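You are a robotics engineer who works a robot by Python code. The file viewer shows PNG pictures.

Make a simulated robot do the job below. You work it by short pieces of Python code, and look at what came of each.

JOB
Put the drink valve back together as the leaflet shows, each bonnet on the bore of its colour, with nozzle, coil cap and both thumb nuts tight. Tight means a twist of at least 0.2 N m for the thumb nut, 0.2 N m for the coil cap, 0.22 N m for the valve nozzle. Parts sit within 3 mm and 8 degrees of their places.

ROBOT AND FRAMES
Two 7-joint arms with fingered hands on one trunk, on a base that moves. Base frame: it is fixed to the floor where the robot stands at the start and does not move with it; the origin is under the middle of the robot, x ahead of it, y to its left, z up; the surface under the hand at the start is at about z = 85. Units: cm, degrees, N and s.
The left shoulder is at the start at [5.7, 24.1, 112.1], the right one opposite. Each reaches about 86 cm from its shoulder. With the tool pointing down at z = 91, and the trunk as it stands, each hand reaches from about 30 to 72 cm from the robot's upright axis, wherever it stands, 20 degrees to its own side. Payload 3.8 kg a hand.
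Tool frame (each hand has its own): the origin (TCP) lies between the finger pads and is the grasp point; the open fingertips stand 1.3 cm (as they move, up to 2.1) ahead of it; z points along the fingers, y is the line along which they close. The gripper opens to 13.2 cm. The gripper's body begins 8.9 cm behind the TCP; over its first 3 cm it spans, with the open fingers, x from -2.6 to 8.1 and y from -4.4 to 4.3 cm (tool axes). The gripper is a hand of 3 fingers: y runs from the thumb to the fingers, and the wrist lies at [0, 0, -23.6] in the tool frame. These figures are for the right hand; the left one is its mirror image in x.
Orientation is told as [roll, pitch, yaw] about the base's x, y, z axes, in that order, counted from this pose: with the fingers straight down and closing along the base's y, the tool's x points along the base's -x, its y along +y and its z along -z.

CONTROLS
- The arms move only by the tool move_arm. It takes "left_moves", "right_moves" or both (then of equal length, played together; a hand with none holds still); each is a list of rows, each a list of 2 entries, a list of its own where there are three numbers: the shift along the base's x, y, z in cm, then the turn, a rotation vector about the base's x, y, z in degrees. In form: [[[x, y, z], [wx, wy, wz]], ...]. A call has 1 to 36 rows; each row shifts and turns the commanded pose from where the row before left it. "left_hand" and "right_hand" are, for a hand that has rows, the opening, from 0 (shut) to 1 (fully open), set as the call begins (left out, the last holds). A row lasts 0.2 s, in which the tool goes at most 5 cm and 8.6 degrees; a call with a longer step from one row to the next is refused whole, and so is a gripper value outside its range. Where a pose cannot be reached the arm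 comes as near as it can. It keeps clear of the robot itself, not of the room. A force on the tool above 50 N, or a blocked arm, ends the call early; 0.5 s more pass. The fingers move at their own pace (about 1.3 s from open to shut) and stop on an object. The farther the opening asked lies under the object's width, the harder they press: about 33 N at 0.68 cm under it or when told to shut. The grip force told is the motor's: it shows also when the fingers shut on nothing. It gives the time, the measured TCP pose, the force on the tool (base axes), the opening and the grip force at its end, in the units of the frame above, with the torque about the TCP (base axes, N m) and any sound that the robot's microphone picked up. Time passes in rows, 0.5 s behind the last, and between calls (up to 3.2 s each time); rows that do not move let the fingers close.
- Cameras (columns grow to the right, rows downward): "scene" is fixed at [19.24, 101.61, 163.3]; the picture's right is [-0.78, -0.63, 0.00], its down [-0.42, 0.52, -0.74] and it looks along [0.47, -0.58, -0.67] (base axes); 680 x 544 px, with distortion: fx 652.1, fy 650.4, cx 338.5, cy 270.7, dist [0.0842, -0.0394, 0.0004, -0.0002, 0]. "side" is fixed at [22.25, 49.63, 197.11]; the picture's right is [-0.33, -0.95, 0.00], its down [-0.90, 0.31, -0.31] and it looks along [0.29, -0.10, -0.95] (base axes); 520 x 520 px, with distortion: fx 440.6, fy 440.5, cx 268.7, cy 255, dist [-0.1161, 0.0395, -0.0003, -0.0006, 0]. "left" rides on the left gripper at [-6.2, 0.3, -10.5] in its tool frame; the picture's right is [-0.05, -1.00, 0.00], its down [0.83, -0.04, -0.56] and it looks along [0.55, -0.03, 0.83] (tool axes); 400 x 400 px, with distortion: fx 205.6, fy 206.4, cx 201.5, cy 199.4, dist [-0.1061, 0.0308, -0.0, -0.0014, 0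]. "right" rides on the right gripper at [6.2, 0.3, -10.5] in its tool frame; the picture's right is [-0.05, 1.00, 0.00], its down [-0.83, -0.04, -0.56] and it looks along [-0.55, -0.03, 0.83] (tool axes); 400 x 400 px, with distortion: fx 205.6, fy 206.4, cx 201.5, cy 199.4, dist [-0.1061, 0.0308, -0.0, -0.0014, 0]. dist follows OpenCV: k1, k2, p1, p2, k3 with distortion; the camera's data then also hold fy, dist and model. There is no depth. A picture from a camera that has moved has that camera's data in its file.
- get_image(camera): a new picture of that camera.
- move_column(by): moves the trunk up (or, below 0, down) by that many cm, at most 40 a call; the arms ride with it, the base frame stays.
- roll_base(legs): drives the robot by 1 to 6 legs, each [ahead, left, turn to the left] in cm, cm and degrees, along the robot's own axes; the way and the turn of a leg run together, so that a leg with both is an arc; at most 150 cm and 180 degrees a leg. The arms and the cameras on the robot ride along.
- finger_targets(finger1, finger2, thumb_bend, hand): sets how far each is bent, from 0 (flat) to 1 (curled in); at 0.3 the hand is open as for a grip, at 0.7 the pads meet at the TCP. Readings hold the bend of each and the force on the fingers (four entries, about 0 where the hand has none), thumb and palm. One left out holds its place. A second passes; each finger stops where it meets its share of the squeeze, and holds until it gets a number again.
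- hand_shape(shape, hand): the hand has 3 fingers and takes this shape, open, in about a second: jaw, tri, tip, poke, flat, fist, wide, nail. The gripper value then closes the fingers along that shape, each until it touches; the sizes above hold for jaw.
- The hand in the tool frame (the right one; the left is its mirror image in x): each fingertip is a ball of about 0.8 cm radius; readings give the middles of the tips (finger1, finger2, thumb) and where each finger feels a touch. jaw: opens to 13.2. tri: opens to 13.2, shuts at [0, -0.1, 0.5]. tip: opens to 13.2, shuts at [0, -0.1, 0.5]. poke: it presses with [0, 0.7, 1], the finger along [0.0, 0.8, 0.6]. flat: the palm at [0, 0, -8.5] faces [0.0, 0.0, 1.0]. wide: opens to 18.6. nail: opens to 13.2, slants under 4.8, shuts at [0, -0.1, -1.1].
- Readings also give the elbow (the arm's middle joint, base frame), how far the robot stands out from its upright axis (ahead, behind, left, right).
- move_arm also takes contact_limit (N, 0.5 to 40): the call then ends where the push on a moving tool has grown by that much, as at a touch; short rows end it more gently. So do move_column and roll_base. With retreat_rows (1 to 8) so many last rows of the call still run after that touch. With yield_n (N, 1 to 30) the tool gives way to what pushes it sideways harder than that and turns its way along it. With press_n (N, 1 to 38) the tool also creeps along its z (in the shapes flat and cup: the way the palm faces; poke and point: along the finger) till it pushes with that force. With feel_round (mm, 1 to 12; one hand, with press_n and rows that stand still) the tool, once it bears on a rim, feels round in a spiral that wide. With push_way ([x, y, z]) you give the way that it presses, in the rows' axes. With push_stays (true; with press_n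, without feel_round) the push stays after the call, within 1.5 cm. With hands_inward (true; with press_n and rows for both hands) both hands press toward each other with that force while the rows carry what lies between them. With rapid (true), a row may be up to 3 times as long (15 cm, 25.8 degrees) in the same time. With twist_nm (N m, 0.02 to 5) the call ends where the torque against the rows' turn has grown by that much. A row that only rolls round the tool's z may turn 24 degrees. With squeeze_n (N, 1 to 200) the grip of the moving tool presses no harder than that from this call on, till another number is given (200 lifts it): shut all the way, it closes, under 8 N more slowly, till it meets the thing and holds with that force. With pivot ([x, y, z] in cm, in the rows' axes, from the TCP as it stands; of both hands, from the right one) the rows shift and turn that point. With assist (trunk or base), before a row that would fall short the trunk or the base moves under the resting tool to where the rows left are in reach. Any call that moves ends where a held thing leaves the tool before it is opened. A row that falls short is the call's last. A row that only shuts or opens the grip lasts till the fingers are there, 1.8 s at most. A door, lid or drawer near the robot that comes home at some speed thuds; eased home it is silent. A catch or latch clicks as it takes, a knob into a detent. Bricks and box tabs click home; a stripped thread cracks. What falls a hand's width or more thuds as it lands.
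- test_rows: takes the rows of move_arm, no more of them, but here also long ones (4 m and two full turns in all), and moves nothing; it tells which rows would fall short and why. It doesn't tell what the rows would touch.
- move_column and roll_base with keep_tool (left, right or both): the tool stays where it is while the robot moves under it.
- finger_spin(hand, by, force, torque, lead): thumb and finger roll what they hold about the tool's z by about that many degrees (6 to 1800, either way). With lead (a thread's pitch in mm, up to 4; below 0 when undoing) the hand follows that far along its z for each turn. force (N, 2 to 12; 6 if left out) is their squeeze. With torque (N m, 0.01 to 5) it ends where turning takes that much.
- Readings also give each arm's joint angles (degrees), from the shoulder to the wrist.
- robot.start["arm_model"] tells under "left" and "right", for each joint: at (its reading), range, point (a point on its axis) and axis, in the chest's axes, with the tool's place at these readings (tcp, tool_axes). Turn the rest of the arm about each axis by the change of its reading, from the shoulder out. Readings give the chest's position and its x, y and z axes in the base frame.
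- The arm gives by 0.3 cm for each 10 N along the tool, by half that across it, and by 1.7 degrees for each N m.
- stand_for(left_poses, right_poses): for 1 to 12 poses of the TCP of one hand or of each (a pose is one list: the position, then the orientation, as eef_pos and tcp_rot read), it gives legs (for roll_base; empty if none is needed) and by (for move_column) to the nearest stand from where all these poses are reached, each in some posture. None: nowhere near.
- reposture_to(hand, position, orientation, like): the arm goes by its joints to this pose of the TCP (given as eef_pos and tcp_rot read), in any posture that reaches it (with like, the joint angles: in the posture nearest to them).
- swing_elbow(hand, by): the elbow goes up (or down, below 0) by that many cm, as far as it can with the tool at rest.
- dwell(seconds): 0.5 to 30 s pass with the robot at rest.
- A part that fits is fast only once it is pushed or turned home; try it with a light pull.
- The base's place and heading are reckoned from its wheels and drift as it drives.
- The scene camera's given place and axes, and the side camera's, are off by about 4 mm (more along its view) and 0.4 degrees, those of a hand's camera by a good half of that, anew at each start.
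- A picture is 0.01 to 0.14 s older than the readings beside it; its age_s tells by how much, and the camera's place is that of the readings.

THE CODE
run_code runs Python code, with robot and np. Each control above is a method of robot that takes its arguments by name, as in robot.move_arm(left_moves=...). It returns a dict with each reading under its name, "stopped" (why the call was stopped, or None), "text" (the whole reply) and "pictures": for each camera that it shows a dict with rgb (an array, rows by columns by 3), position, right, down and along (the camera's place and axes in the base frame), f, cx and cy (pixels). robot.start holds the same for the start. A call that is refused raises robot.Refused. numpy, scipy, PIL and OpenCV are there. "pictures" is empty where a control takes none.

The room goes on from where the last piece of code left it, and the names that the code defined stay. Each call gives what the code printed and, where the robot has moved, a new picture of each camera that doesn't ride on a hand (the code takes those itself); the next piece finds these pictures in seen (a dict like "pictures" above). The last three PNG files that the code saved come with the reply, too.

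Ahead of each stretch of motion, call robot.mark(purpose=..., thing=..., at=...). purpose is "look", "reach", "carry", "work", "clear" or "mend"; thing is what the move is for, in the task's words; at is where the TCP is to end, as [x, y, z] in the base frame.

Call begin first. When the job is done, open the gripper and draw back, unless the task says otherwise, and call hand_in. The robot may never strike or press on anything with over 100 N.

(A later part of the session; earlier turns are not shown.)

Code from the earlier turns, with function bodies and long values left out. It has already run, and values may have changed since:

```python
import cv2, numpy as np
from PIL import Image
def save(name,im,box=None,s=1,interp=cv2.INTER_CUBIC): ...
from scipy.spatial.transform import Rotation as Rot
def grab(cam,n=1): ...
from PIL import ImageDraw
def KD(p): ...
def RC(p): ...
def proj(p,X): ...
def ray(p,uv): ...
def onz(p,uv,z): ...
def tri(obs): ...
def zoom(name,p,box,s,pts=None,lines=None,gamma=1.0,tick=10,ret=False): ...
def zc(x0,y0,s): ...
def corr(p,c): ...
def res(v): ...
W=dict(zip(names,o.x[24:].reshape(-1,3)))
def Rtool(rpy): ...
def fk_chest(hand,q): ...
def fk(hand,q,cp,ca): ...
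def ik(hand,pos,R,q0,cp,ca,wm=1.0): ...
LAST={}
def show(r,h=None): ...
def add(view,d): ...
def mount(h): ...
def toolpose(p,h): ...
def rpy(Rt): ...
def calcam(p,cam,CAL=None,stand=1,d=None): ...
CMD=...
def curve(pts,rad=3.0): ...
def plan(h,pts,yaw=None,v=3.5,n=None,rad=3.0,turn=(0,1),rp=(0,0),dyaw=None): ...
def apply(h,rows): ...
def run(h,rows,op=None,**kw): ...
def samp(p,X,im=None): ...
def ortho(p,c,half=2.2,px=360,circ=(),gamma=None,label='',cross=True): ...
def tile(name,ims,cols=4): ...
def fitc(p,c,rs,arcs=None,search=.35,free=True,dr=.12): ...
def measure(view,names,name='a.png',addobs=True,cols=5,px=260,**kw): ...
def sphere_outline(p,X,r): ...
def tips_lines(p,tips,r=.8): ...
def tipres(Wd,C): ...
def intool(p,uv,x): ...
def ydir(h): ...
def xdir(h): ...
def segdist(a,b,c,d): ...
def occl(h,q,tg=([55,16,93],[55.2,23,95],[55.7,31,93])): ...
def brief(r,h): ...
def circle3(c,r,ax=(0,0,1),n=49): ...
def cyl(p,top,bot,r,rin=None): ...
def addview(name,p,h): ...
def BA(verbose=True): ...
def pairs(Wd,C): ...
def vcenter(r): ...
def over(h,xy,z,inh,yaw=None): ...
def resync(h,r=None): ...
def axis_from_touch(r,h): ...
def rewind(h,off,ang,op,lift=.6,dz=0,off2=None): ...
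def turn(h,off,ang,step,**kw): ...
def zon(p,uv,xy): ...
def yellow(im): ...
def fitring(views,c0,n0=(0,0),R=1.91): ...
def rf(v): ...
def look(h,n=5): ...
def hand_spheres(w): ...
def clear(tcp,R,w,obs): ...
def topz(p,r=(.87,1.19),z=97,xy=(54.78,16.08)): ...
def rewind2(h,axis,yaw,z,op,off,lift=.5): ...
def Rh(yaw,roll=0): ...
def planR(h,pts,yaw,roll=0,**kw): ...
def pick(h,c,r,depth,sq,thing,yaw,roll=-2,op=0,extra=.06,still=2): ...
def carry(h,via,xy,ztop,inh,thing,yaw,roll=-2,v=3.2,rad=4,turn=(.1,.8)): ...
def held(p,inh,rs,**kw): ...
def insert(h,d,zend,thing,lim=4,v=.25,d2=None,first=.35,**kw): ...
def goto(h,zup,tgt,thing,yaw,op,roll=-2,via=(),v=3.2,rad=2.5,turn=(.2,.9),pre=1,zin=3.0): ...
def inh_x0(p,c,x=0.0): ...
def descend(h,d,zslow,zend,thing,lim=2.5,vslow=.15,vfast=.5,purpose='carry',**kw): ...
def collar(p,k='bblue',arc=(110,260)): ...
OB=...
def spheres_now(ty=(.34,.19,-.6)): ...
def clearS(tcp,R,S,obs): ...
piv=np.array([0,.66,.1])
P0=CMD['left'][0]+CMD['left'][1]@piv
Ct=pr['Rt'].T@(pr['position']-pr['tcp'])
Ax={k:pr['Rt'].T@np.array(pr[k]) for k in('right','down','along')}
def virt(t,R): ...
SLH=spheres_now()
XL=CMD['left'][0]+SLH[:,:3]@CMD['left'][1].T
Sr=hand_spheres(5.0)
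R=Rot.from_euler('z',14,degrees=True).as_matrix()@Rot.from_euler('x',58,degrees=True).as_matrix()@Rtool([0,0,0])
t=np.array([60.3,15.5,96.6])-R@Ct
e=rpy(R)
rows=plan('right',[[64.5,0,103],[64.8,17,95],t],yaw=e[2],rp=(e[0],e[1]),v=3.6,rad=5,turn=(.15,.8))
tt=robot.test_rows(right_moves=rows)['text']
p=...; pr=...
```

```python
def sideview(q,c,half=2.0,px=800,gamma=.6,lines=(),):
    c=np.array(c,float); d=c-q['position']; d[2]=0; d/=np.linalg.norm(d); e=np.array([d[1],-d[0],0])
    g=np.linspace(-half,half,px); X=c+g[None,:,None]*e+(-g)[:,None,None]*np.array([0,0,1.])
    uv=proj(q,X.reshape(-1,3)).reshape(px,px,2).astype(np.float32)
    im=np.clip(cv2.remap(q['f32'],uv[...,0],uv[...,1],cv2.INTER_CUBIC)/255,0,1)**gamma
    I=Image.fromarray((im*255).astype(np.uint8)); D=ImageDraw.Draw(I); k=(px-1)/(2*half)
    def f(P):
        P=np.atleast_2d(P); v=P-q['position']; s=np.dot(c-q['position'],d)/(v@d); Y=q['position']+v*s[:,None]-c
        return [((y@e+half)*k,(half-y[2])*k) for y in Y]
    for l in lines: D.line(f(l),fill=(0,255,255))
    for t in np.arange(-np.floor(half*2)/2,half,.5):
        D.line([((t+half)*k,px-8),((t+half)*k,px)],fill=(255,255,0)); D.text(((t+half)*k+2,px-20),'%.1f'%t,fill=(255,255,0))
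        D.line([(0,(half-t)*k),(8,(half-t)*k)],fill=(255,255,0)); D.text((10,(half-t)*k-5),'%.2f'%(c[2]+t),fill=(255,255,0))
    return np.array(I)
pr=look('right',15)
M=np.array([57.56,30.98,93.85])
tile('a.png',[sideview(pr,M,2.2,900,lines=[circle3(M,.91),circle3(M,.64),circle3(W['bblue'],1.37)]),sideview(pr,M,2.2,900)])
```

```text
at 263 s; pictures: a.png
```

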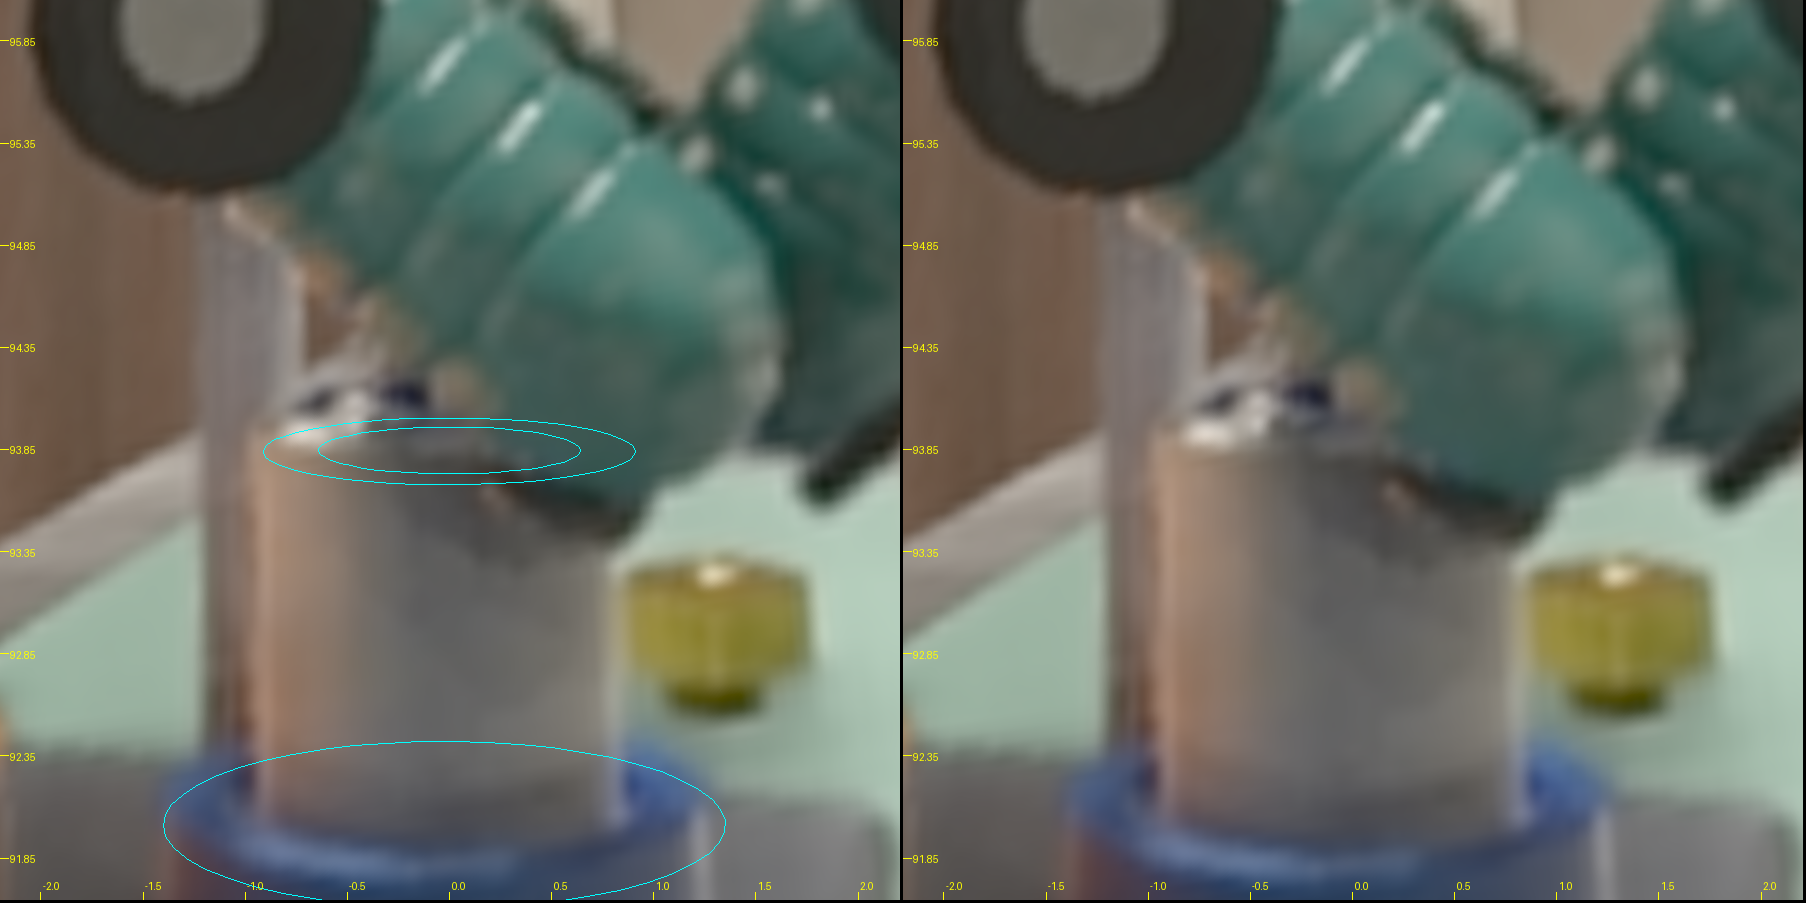

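```python
q=dict(pr); f=pr['f32']; q['f32']=np.clip(f+1.2*(f-cv2.GaussianBlur(f,(0,0),1.2)),0,255).astype(np.float32)
tile('a.png',[sideview(q,[53.82,31.12,94],1.6,600,gamma=.7),sideview(q,M+[-.2,0,.3],1.6,600,gamma=.7),sideview(q,[55.53,28.1,96.3],1.8,600,gamma=.7)])
n=np.clip((q['f32'][62:100,288:320]/255),0,1)**.7
tile('b.png',[cv2.resize(np.rot90((n*255).astype(np.uint8)),None,fx=22,fy=22,interpolation=cv2.INTER_NEAREST)])
```

```text
at 263 s; pictures: a.png, b.png
```

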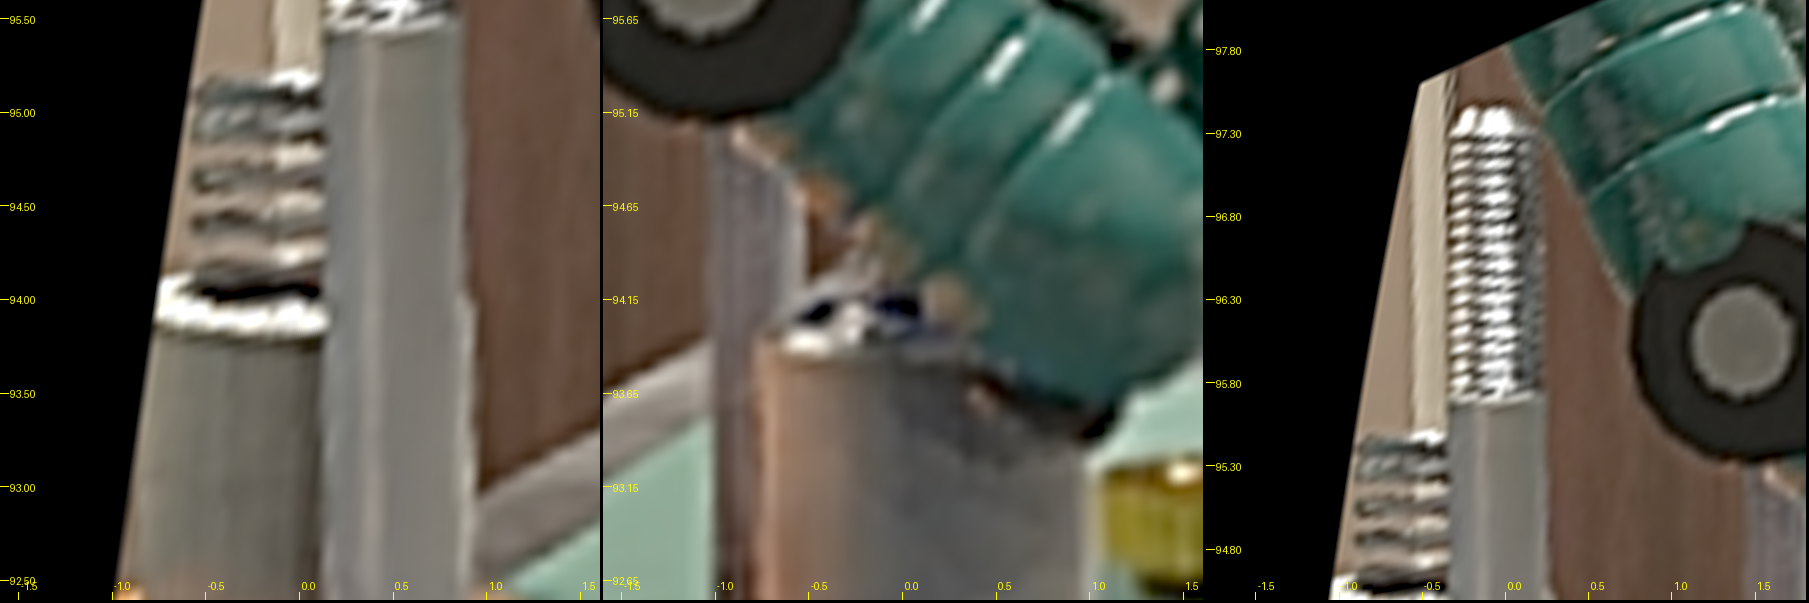

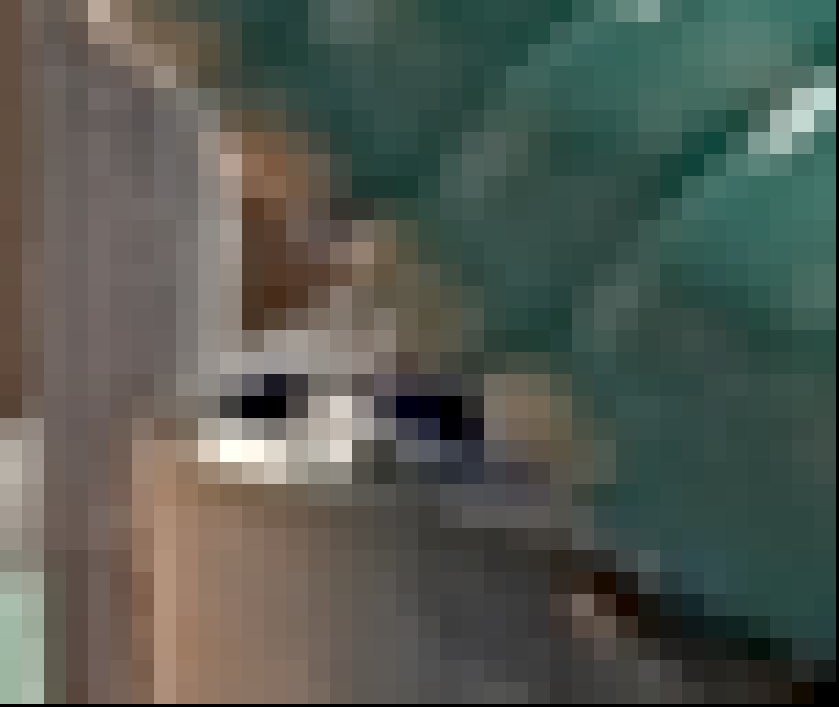

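```python
def fingers_model(y1=.34,y2=.25,yt=-.6):
    S=[]
    for x,y0 in[(-1.19,y1),(1.19,y2)]:
        for t in np.linspace(0,1,15): S.append([x,y0+1.65*t,.42-1.5*t,.75+.1*t])
        for t in np.linspace(0,1,5):
            for dx in(-.38,0,.38): S.append([x+dx,y0+.6*(1-t),.42+.5+.34*t,.05])
    for t in np.linspace(0,1,9): S.append([0,yt-1.15*t,.3-1.9*t,.85+.1*t])
    for dx in(-.4,0,.4): S.append([dx,yt-.1,.3+1.02,.05])
    return np.array(S)
def rimclear(t,R,S,c=(57.56,30.98),zr=94.05):
    X=np.array(t)+S[:,:3]@R.T; dr=np.hypot(X[:,0]-c[0],X[:,1]-c[1])-.91; dz=X[:,2]-zr
    d=np.where((dr>0)&(dz>0),np.hypot(dr,dz),np.maximum(dr,dz))-S[:,3]; return d.min(),d.argmin()
print('now',rimclear(CMD['left'][0],CMD['left'][1],fingers_model()))
print('springB',rimclear([54.35,31.115,95.445],Rh(87,-3.5),fingers_model(.62,.72,-.84),(53.81,31.11)))
print('first stop',rimclear([58.157,30.947,95.405],Rh(86.5,-3.5),fingers_model(.48,.25,-.7)))
piv=np.array([0,.66,.15]); P0=CMD['left'][0]+CMD['left'][1]@piv; print(P0)
for roll in(0,10,15,20,25,30):
    out=[]
    for px in(57.55,57.65,57.75,57.9,58.07):
        R=Rh(87,roll); z=95.8
        while rimclear(np.array([px,P0[1],z])-R@piv,R,fingers_model())[0]>0: z-=.01
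        L=1.25; th=np.arcsin((px-57.58)/L); zf=z-L*np.cos(th)
        out.append('%.2f z%.2f d%.2f hi%.2f'%(px,z,94.05-zf,94.05-zf-.55*abs(np.sin(th))))
    print(roll,out)
print(LAST['left_bend'])
```

```text
now (np.float64(-0.08617980498045215), np.int64(48))
springB (np.float64(0.12520024850006167), np.int64(29))
first stop (np.float64(0.062612288872171), np.int64(57))
[58.074 31.016 94.863]
0 ['57.55 z95.21 d0.09 hi0.08', '57.65 z95.20 d0.10 hi0.07', '57.75 z95.12 d0.17 hi0.09', '57.90 z95.04 d0.22 hi0.08', '58.07 z94.95 d0.25 hi0.03']
10 ['57.55 z95.07 d0.23 hi0.22', '57.65 z95.06 d0.24 hi0.21', '57.75 z95.01 d0.28 hi0.20', '57.90 z94.95 d0.31 hi0.17', '58.07 z94.89 d0.31 hi0.09']
15 ['57.55 z95.03 d0.27 hi0.26', '57.65 z95.00 d0.30 hi0.27', '57.75 z94.97 d0.32 hi0.24', '57.90 z94.93 d0.33 hi0.19', '58.07 z94.89 d0.31 hi0.09']
20 ['57.55 z94.97 d0.33 hi0.32', '57.65 z94.95 d0.35 hi0.32', '57.75 z94.94 d0.35 hi0.27', '57.90 z94.91 d0.35 hi0.21', '58.07 z94.86 d0.34 hi0.12']
25 ['57.55 z94.93 d0.37 hi0.36', '57.65 z94.92 d0.38 hi0.35', '57.75 z94.91 d0.38 hi0.30', '57.90 z94.88 d0.38 hi0.24', '58.07 z94.67 d0.53 hi0.31']
30 ['57.55 z94.90 d0.40 hi0.39', '57.65 z94.90 d0.40 hi0.37', '57.75 z94.90 d0.39 hi0.31', '57.90 z94.85 d0.41 hi0.27', '58.07 z94.67 d0.53 hi0.31']
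[0.72, 0.72, 0.7]
at 263 s; pictures: none, as the robot has not moved
```

```python
def move_pt(h,ptool,Pw,R1,n):
    p0,R0=CMD[h][0].copy(),CMD[h][1].copy(); ptool=np.array(ptool,float); A=p0+R0@ptool; rv=Rot.from_matrix(R1@R0.T).as_rotvec(); rows=[]; prev=p0
    for i in range(1,n+1):
        Ri=Rot.from_rotvec(rv*i/n).as_matrix()@R0; t=A+(np.array(Pw)-A)*i/n-Ri@ptool
        rows.append([(t-prev).tolist(),np.degrees(rv/n).tolist()]); prev=t
    return rows
rows=move_pt('left',piv,[57.70,P0[1],94.92],Rh(87,20),8)
robot.mark(purpose='mend',thing='spring',at=(CMD['left'][0]+np.sum([x[0] for x in rows],0)).tolist())
r=run('left',rows,contact_limit=3)
p_before=p; p=look('left'); pr=look('right',10); cc0=collar(p); print('collar',cc0,'pivot',p['tcp']+p['Rt']@piv)
def both(name='a.png'):
    q=dict(pr); f=pr['f32']; q['f32']=np.clip(f+.8*(f-cv2.GaussianBlur(f,(0,0),1.2)),0,255).astype(np.float32)
    tile(name,[zoom('',p,(150,140,240,230),9,gamma=.6,ret=True),sideview(q,M+[0,0,.5],2.2,810,gamma=.65)])
both()
```

```text
left t 264.5 pos [58.34, 30.96, 95.33] [-19.7, 0.3, 86.9] cmd [58.27 30.99 95.29] [-20.   0.  87.] fk [58.33 30.86 95.31]
  F [0.2, 0.2, -0.2] T [0.01, -0.02, 0.0] w 0.0 g 2.8 ff [3.4, 0.0, 0.0, 0.0, 1.6, 0.0] tips [[-1.23, 0.37, 0.44], [1.22, 0.19, 0.44], [-0.01, -0.47, 0.32]]
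  q [120.9, 56.8, -87.6, 122.6, -97.6, 76.5, 91.2] chest [14.69, 23.9, 112.58] stopped None
  > left_touch: [[-0.64, 0.67, 0.39], -, [0.13, 0.02, 0.3]]
  > left joints allow a turn about the tool's z of: [260.0, -80.0]
collar [57.694 31.273 92.054] pivot [57.664 30.942 94.95 ]
at 264 s; pictures: scene, side, a.png
```

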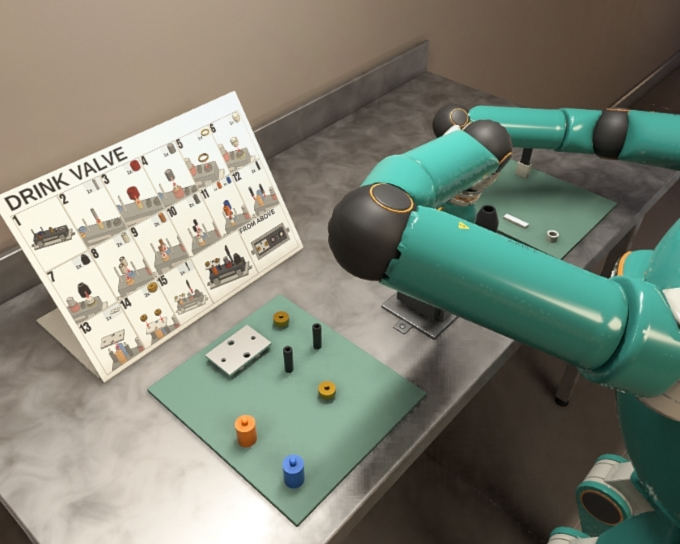

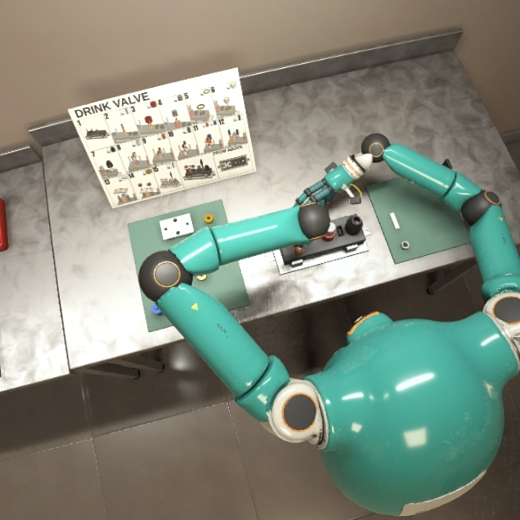

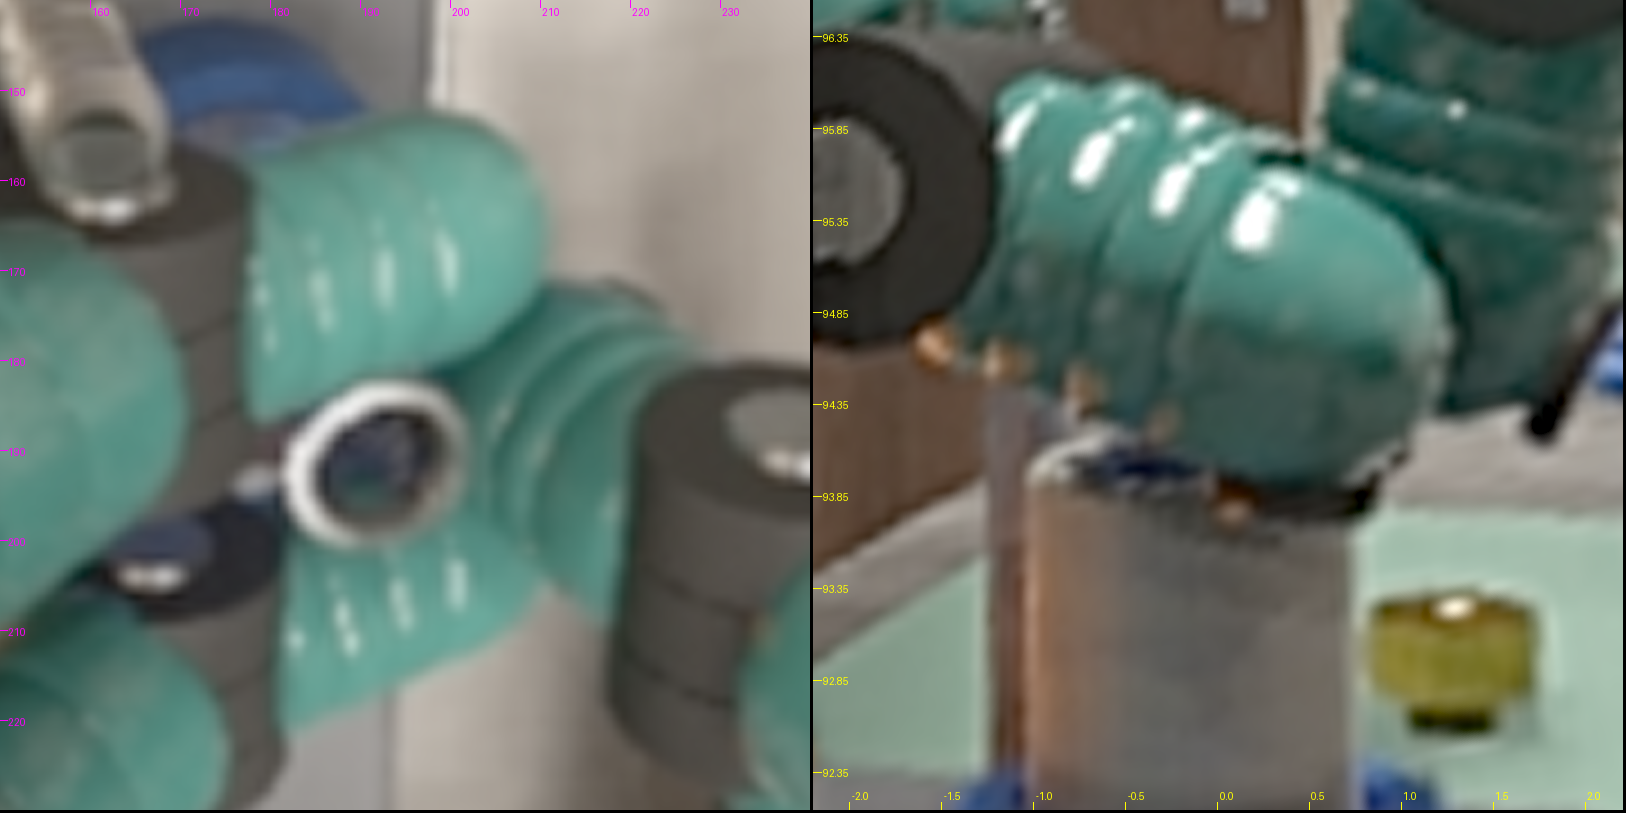

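```python
def toppose(p,uv):
    i=intool(p,uv,0.0); w=p['tcp']+p['Rt']@i; print('top in tool',i.round(2),'world',w.round(2)); return i,w
i,w=toppose(p,[191.3,191.5])
def ring(p,w,ax=(0,0,1)): return [proj(p,circle3(w,x,ax)) for x in(.555,.37)]
tile('a.png',[zoom('',p,(170,170,215,215),16,gamma=.6,ret=True,lines=ring(p,w)),zoom('',p,(170,170,215,215),16,gamma=.6,ret=True,lines=ring(p,w,(.25,0,1)))])
print(rimclear(CMD['left'][0],CMD['left'][1],fingers_model()))
for roll in(20,10,0,-10):
    out=[]
    for px in(57.7,57.9,58.1,58.3,58.6,58.9,59.2):
        R=Rh(87,roll); z=95.8
        while z>93 and rimclear(np.array([px,P0[1],z])-R@piv,R,fingers_model())[0]>-.03: z-=.01
        out.append('%.1f:%.2f'%(px,z))
    print(roll,out)
```

```text
top in tool [ 0.    0.58 -0.49] world [57.52 30.95 95.57]
(np.float64(-0.03190217634157762), np.int64(23))
20 ['57.7:94.91', '57.9:94.87', '58.1:94.64', '58.3:94.57', '58.6:94.47', '58.9:94.38', '59.2:94.28']
10 ['57.7:94.99', '57.9:94.91', '58.1:94.86', '58.3:94.57', '58.6:94.42', '58.9:94.26', '59.2:94.10']
0 ['57.7:95.09', '57.9:95.01', '58.1:94.92', '58.3:94.83', '58.6:94.38', '58.9:94.15', '59.2:93.92']
-10 ['57.7:95.23', '57.9:95.12', '58.1:95.01', '58.3:94.90', '58.6:94.37', '58.9:94.04', '59.2:93.71']
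at 264 s; pictures: a.png
```

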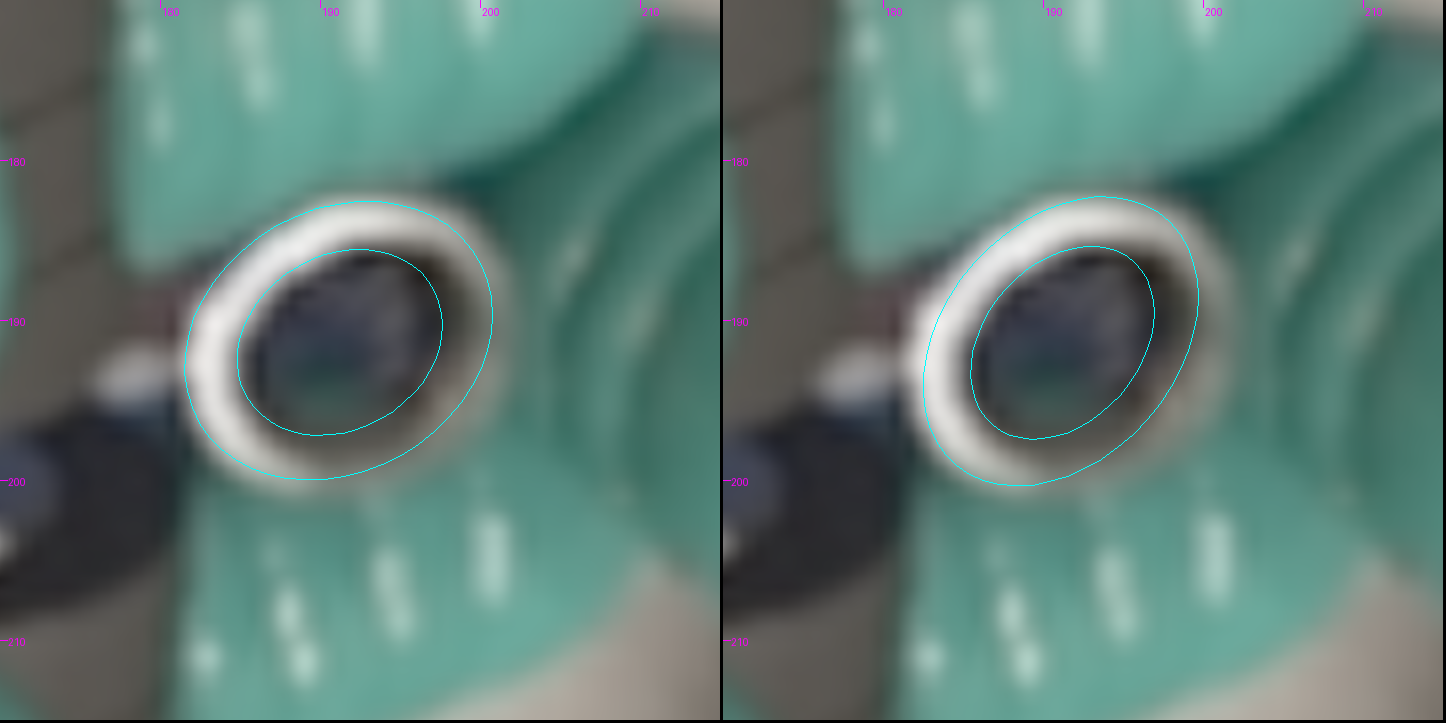

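```python
def chain(h,ptool,steps):
    rows=[]; sv=[CMD[h][0].copy(),CMD[h][1].copy()]
    for Pw,R1,n in steps:
        rr=move_pt(h,ptool,Pw,R1,n); rows+=rr
        CMD[h][0]=np.array(Pw)-R1@np.array(ptool); CMD[h][1]=R1
    CMD[h][0],CMD[h][1]=sv; return rows
Y=30.98
rows=chain('left',piv,[([57.95,Y,94.87],Rh(87,19),3),([58.2,Y,94.72],Rh(87,15),3),([58.55,Y,94.57],Rh(87,8),4)])
robot.mark(purpose='mend',thing='spring',at=(CMD['left'][0]+np.sum([x[0] for x in rows],0)).tolist())
r=run('left',rows,contact_limit=6)
p=look('left'); pr=look('right',10); print('pivot',p['tcp']+p['Rt']@piv)
both()
```

```text
left t 267.0 pos [59.29, 30.94, 94.78] [-7.7, -0.2, 86.9] cmd [59.18 30.95 94.81] [-8.  0. 87.] fk [59.29 30.96 94.79]
  F [-0.8, -0.6, 1.2] T [0.01, 0.04, 0.0] w 0.0 g 3.9 ff [0.1, 0.0, 0.1, 0.0, 0.0, 0.1] tips [[-1.25, 0.47, 0.36], [1.22, 0.09, 0.38], [0.0, -0.41, 0.37]]
  q [120.4, 54.4, -87.9, 110.2, -83.8, 77.7, 78.0] chest [14.69, 23.88, 112.59] stopped None
  > left joints allow a turn about the tool's z of: [250.0, -90.0]
pivot [58.559 31.052 94.56 ]
at 267 s; pictures: scene, side, a.png
```

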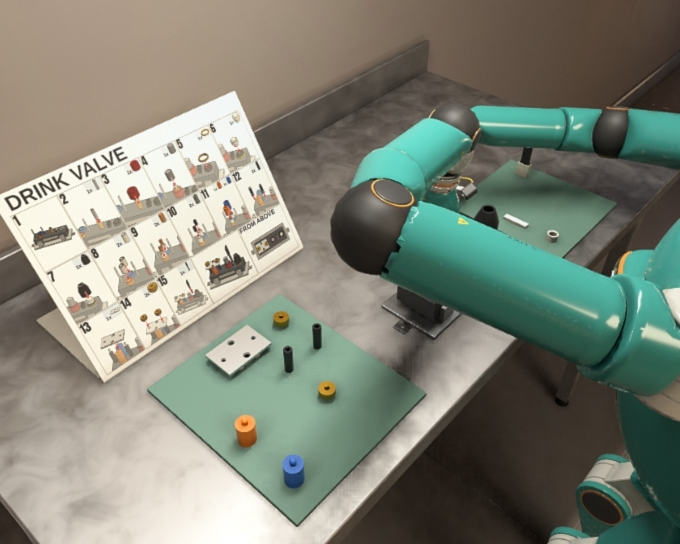

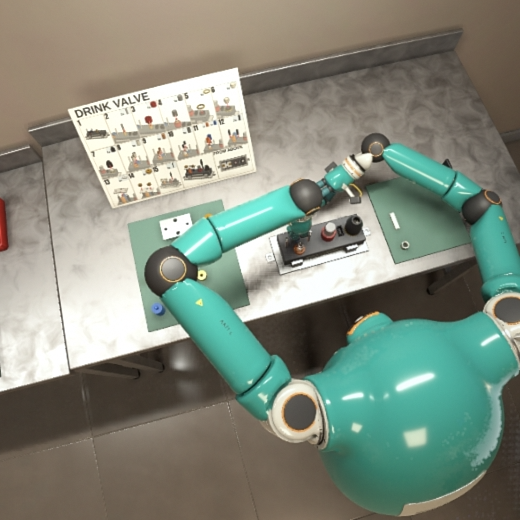

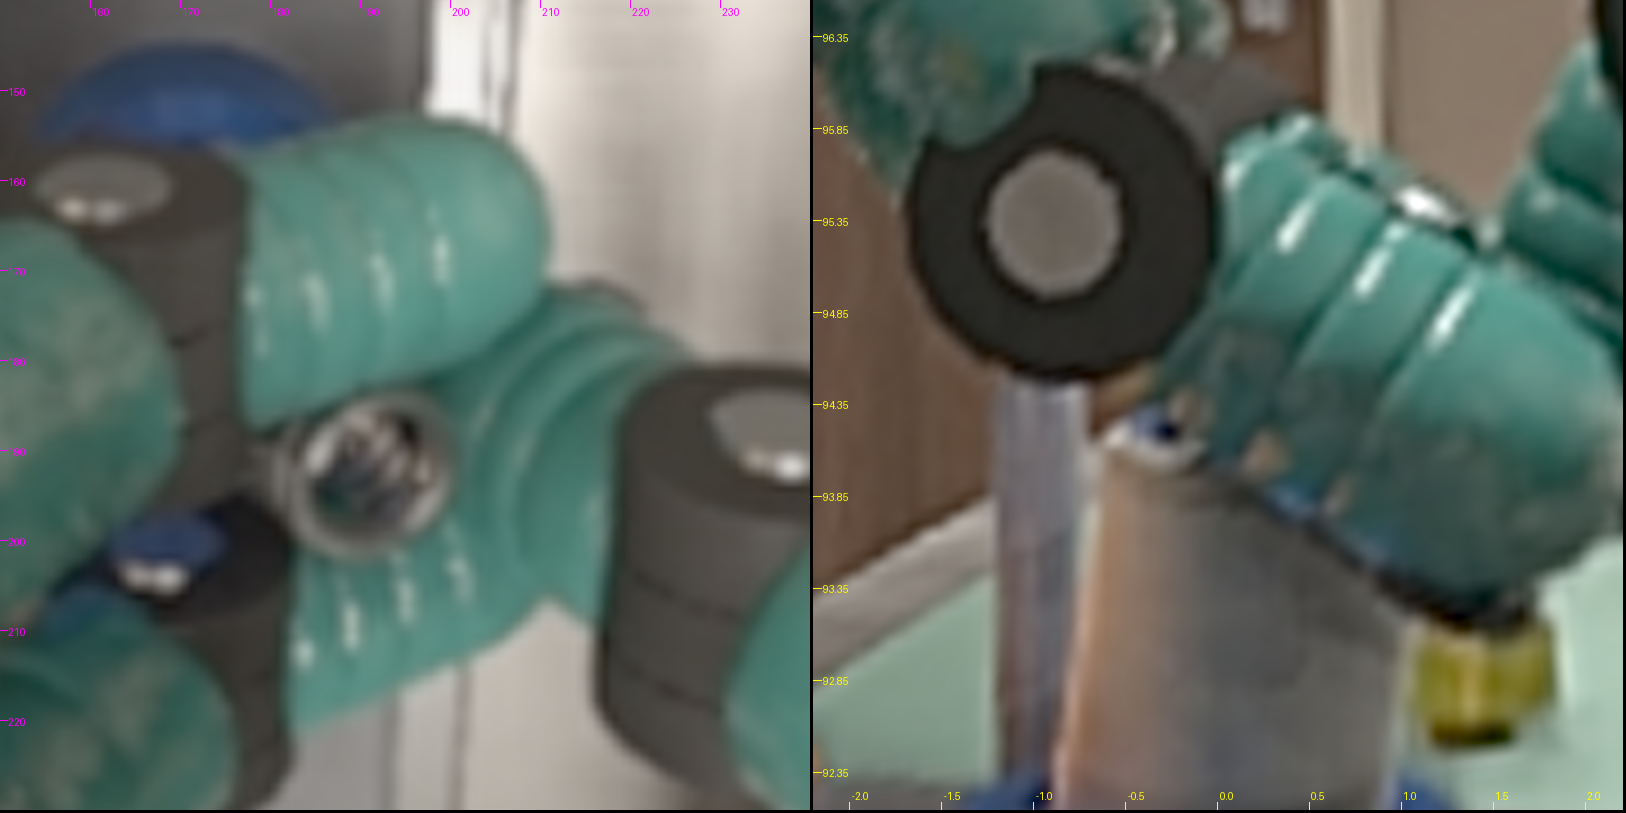

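```python
r=robot.dwell(seconds=.5); brief(r,'left')
p=look('left'); pr=look('right',10); i,w=toppose(p,[189.8,192.5])
q=dict(pr); f=pr['f32']; q['f32']=np.clip(f+.8*(f-cv2.GaussianBlur(f,(0,0),1.2)),0,255).astype(np.float32)
tile('a.png',[zoom('',p,(150,140,240,230),9,gamma=.6,ret=True),sideview(q,M+[0,0,-.5],3,810,gamma=.65)])
```

```text
left t 267.5 pos [59.28, 30.93, 94.78] [-8.0, -0.3, 86.7] cmd [59.19 31.02 94.8 ] [-7.7 -0.1 86.9] fk [59.29 30.93 94.85]
  F [0.3, -0.1, 0.5] T [-0.02, 0.0, 0.04] w 0.0 g 4.0 ff [0.0, 0.0, 0.1, 0.0, 0.0, 0.0] tips [[-1.25, 0.47, 0.36], [1.22, 0.09, 0.38], [0.0, -0.41, 0.37]]
  q [120.4, 54.4, -87.8, 110.2, -83.8, 77.7, 78.0] chest [14.69, 23.89, 112.6] stopped None
  > left_mean force: [-0.29, 0.13, 0.43]
  > right_mean force: [0.24, 0.41, 0.24]
top in tool [ 0.    0.66 -0.6 ] world [58.46 31.04 95.32]
at 267 s; pictures: scene, side, a.png
```

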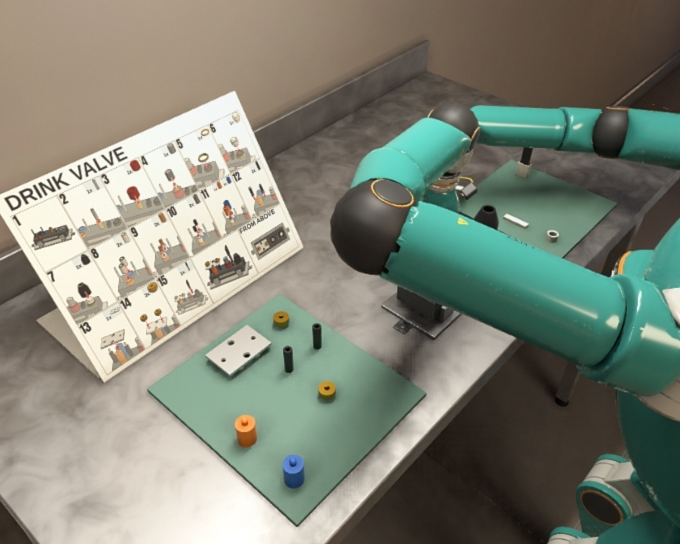

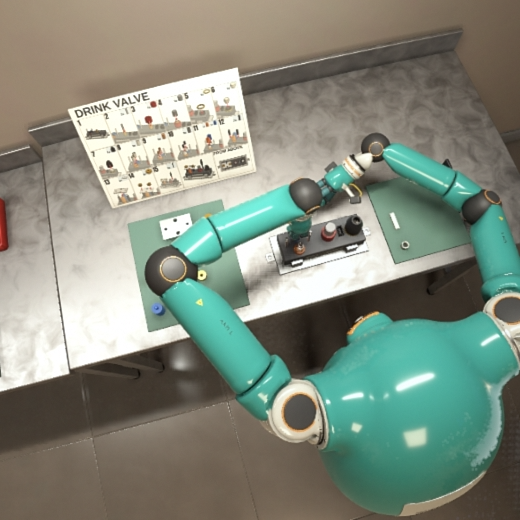

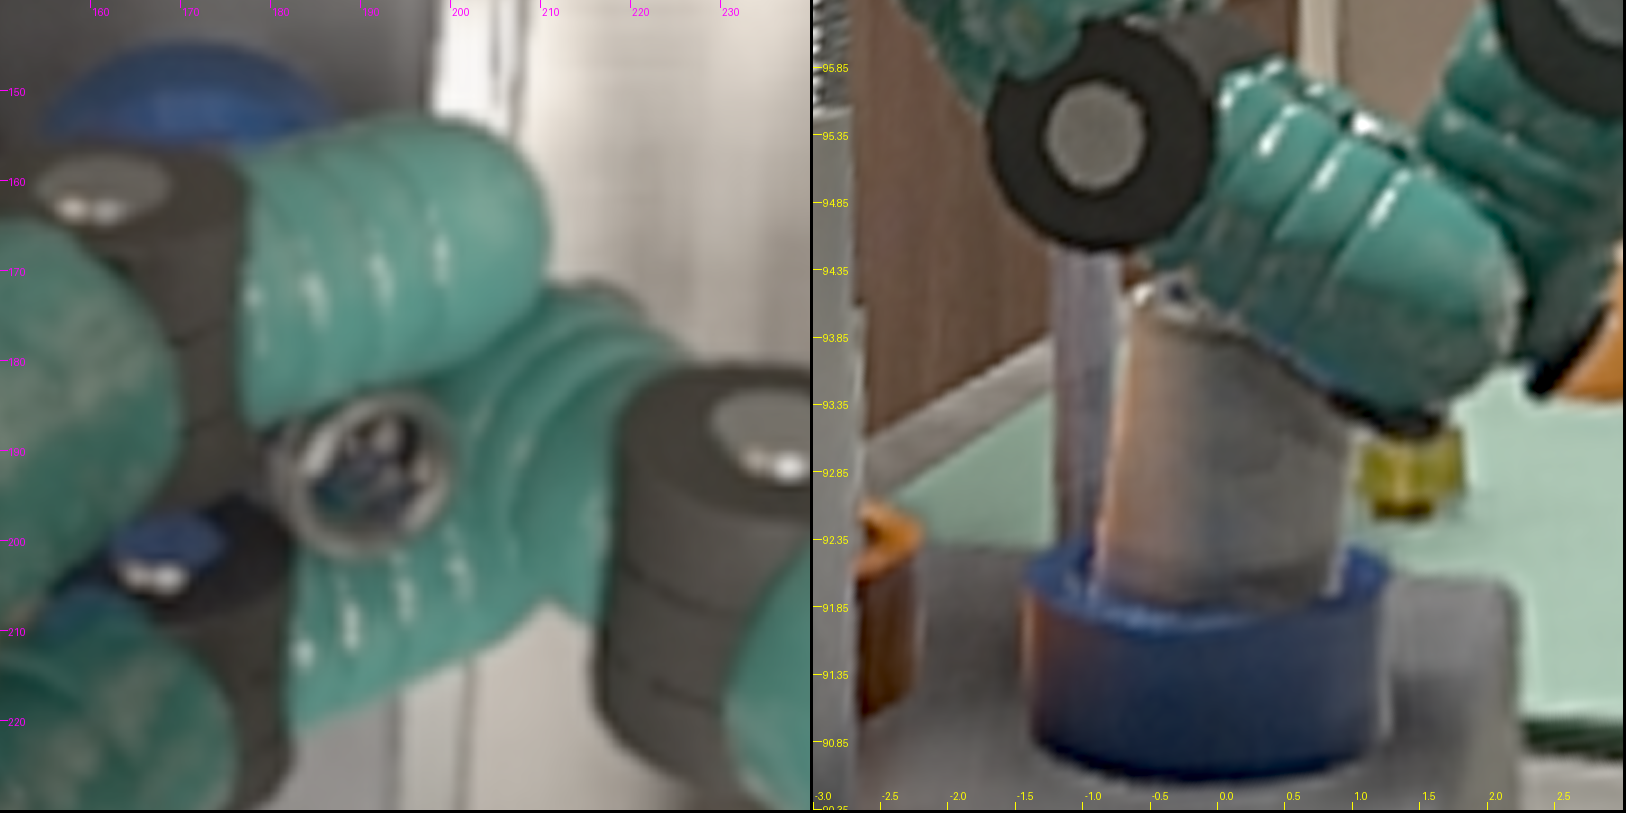

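```python
rows=chain('left',piv,[([58.25,Y,94.85],Rh(87,8),3),([57.93,Y,95.03],Rh(87,8),4)])
robot.mark(purpose='mend',thing='spring',at=(CMD['left'][0]+np.sum([x[0] for x in rows],0)).tolist())
r=run('left',rows,contact_limit=3)
p=look('left'); pr=look('right',10); print('pivot',p['tcp']+p['Rt']@piv)
q=dict(pr); f=pr['f32']; q['f32']=np.clip(f+.8*(f-cv2.GaussianBlur(f,(0,0),1.2)),0,255).astype(np.float32)
tile('a.png',[zoom('',p,(150,140,240,230),9,gamma=.6,ret=True,lines=ring(p,[57.56,30.98,95.0])),sideview(q,M+[0,0,-.5],3,810,gamma=.65)])
```

```text
left t 269.3 pos [58.68, 30.99, 95.3] [-8.0, -0.3, 86.7] cmd [58.56 30.95 95.27] [-8.  0. 87.] fk [58.69 30.94 95.27]
  F [0.6, 0.4, -0.9] T [-0.03, -0.01, 0.0] w 0.0 g 4.1 ff [0.1, 0.0, 0.0, 0.0, 0.0, 0.1] tips [[-1.25, 0.47, 0.36], [1.22, 0.09, 0.38], [0.0, -0.41, 0.37]]
  q [120.9, 54.8, -87.5, 111.4, -83.4, 78.1, 78.9] chest [14.69, 23.89, 112.6] stopped None
  > left joints allow a turn about the tool's z of: [250.0, -90.0]
pivot [57.977 31.035 95.059]
at 269 s; pictures: scene, side, a.png
```

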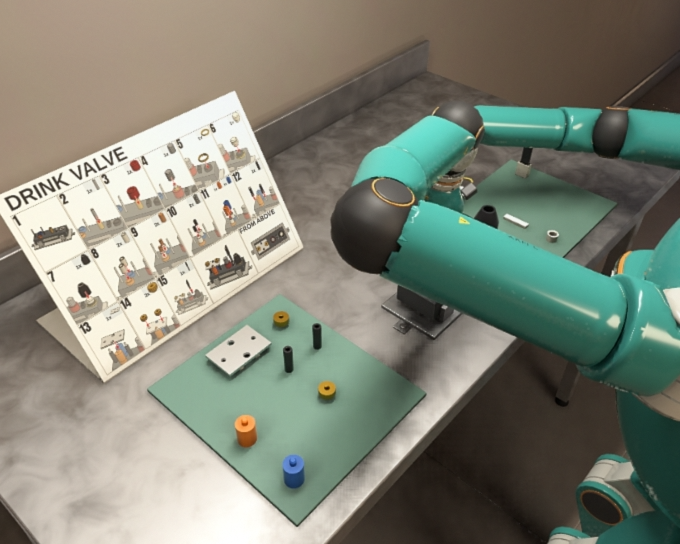

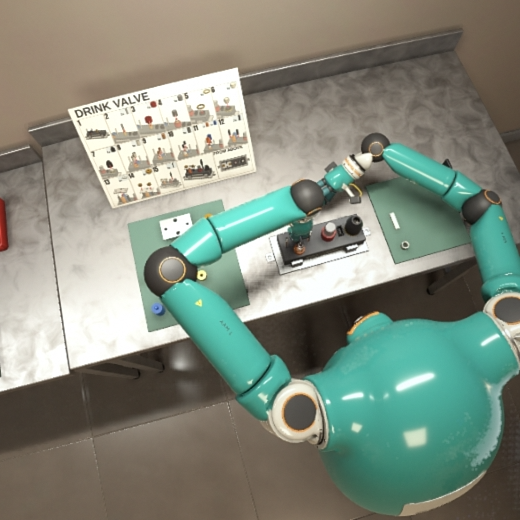

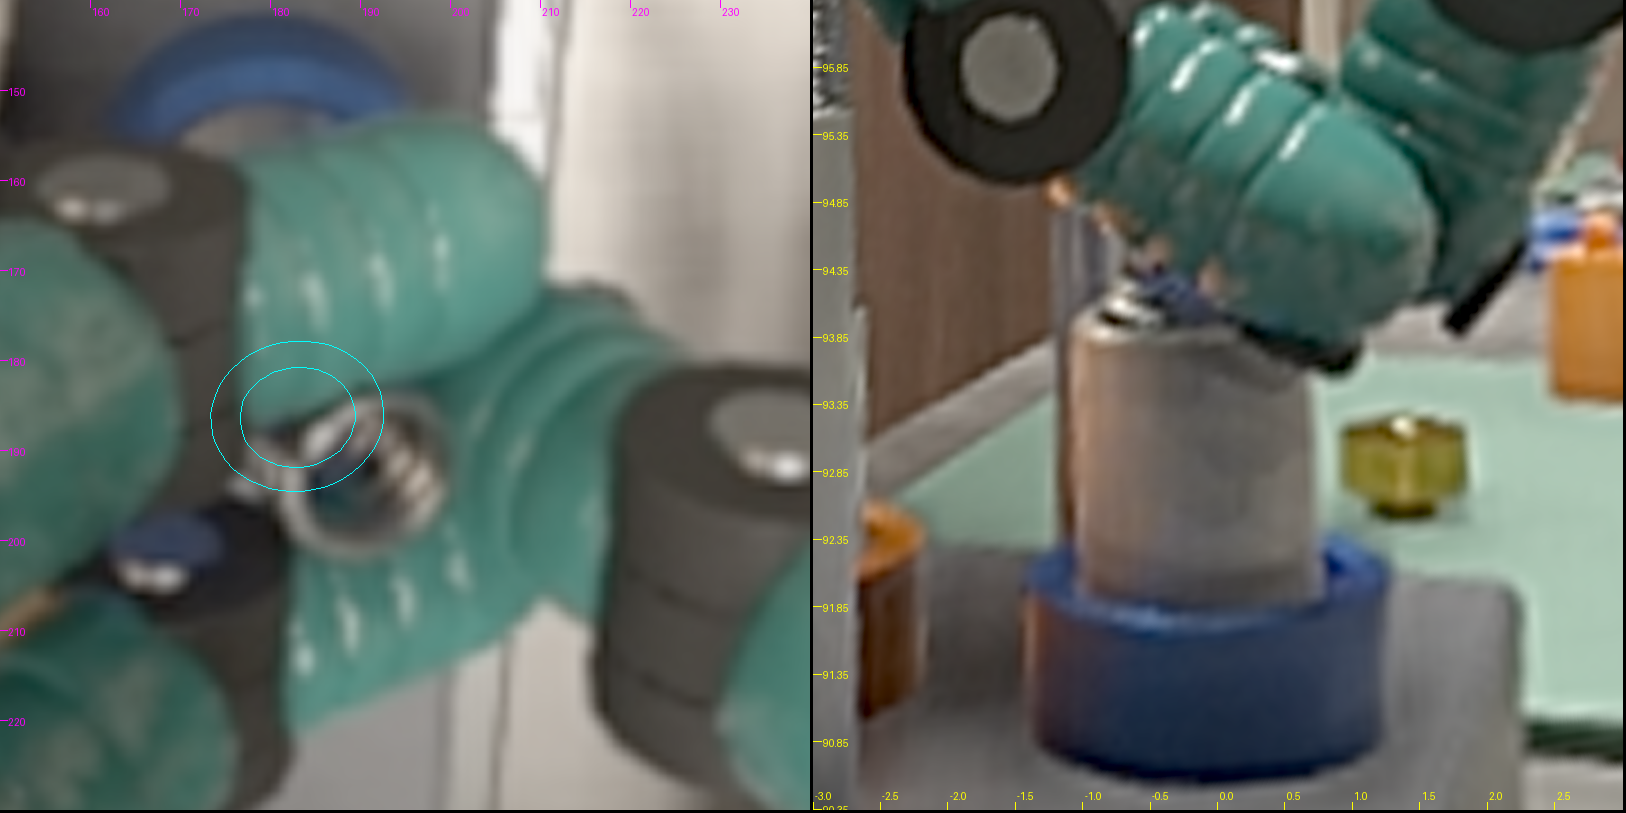

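```python
Bp=np.array([0,.3,.42])
def ballw(pv,roll): R=Rh(87,roll); return np.array(pv)+R@(Bp-piv)
st=[(ballw([58.27,Y,94.84],8),Rh(87,8),3),(ballw([58.55,Y,94.56],8),Rh(87,8),3)]
b0=st[-1][0]; print(b0)
st+=[(b0+[.4,0,-.11],Rh(87,-2),5)]
rows=chain('left',Bp,st)
robot.mark(purpose='mend',thing='spring',at=(CMD['left'][0]+np.sum([x[0] for x in rows],0)).tolist())
r=run('left',rows,contact_limit=5)
def views(lines=None):
    global p,pr
    p=look('left'); pr=look('right',10); print('ball',p['tcp']+p['Rt']@Bp)
    q=dict(pr); f=pr['f32']; q['f32']=np.clip(f+.8*(f-cv2.GaussianBlur(f,(0,0),1.2)),0,255).astype(np.float32)
    tile('a.png',[zoom('',p,(140,140,230,230),9,gamma=.6,ret=True,lines=ring(p,[57.56,30.98,95.0])),sideview(q,M+[.3,0,0],3,810,gamma=.65)])
views()
```

```text
[58.944 30.959 94.343]
left t 271.9 pos [59.72, 30.89, 94.56] [1.8, 0.3, 87.1] cmd [59.66 30.94 94.64] [ 2.  0. 87.] fk [59.7  30.82 94.65]
  F [-2.0, -0.3, -0.4] T [0.02, 0.0, 0.03] w 0.0 g 4.1 ff [0.0, 0.1, 0.1, 0.0, 0.1, 0.0] tips [[-1.25, 0.47, 0.36], [1.3, 0.17, 0.43], [0.0, -0.41, 0.37]]
  q [118.3, 51.6, -86.3, 100.1, -74.8, 82.0, 69.4] chest [14.69, 23.89, 112.59] stopped None
  > left joints allow a turn about the tool's z of: [240.0, -130.0]
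ball [59.277 30.897 94.192]
at 272 s; pictures: scene, side, a.png
```

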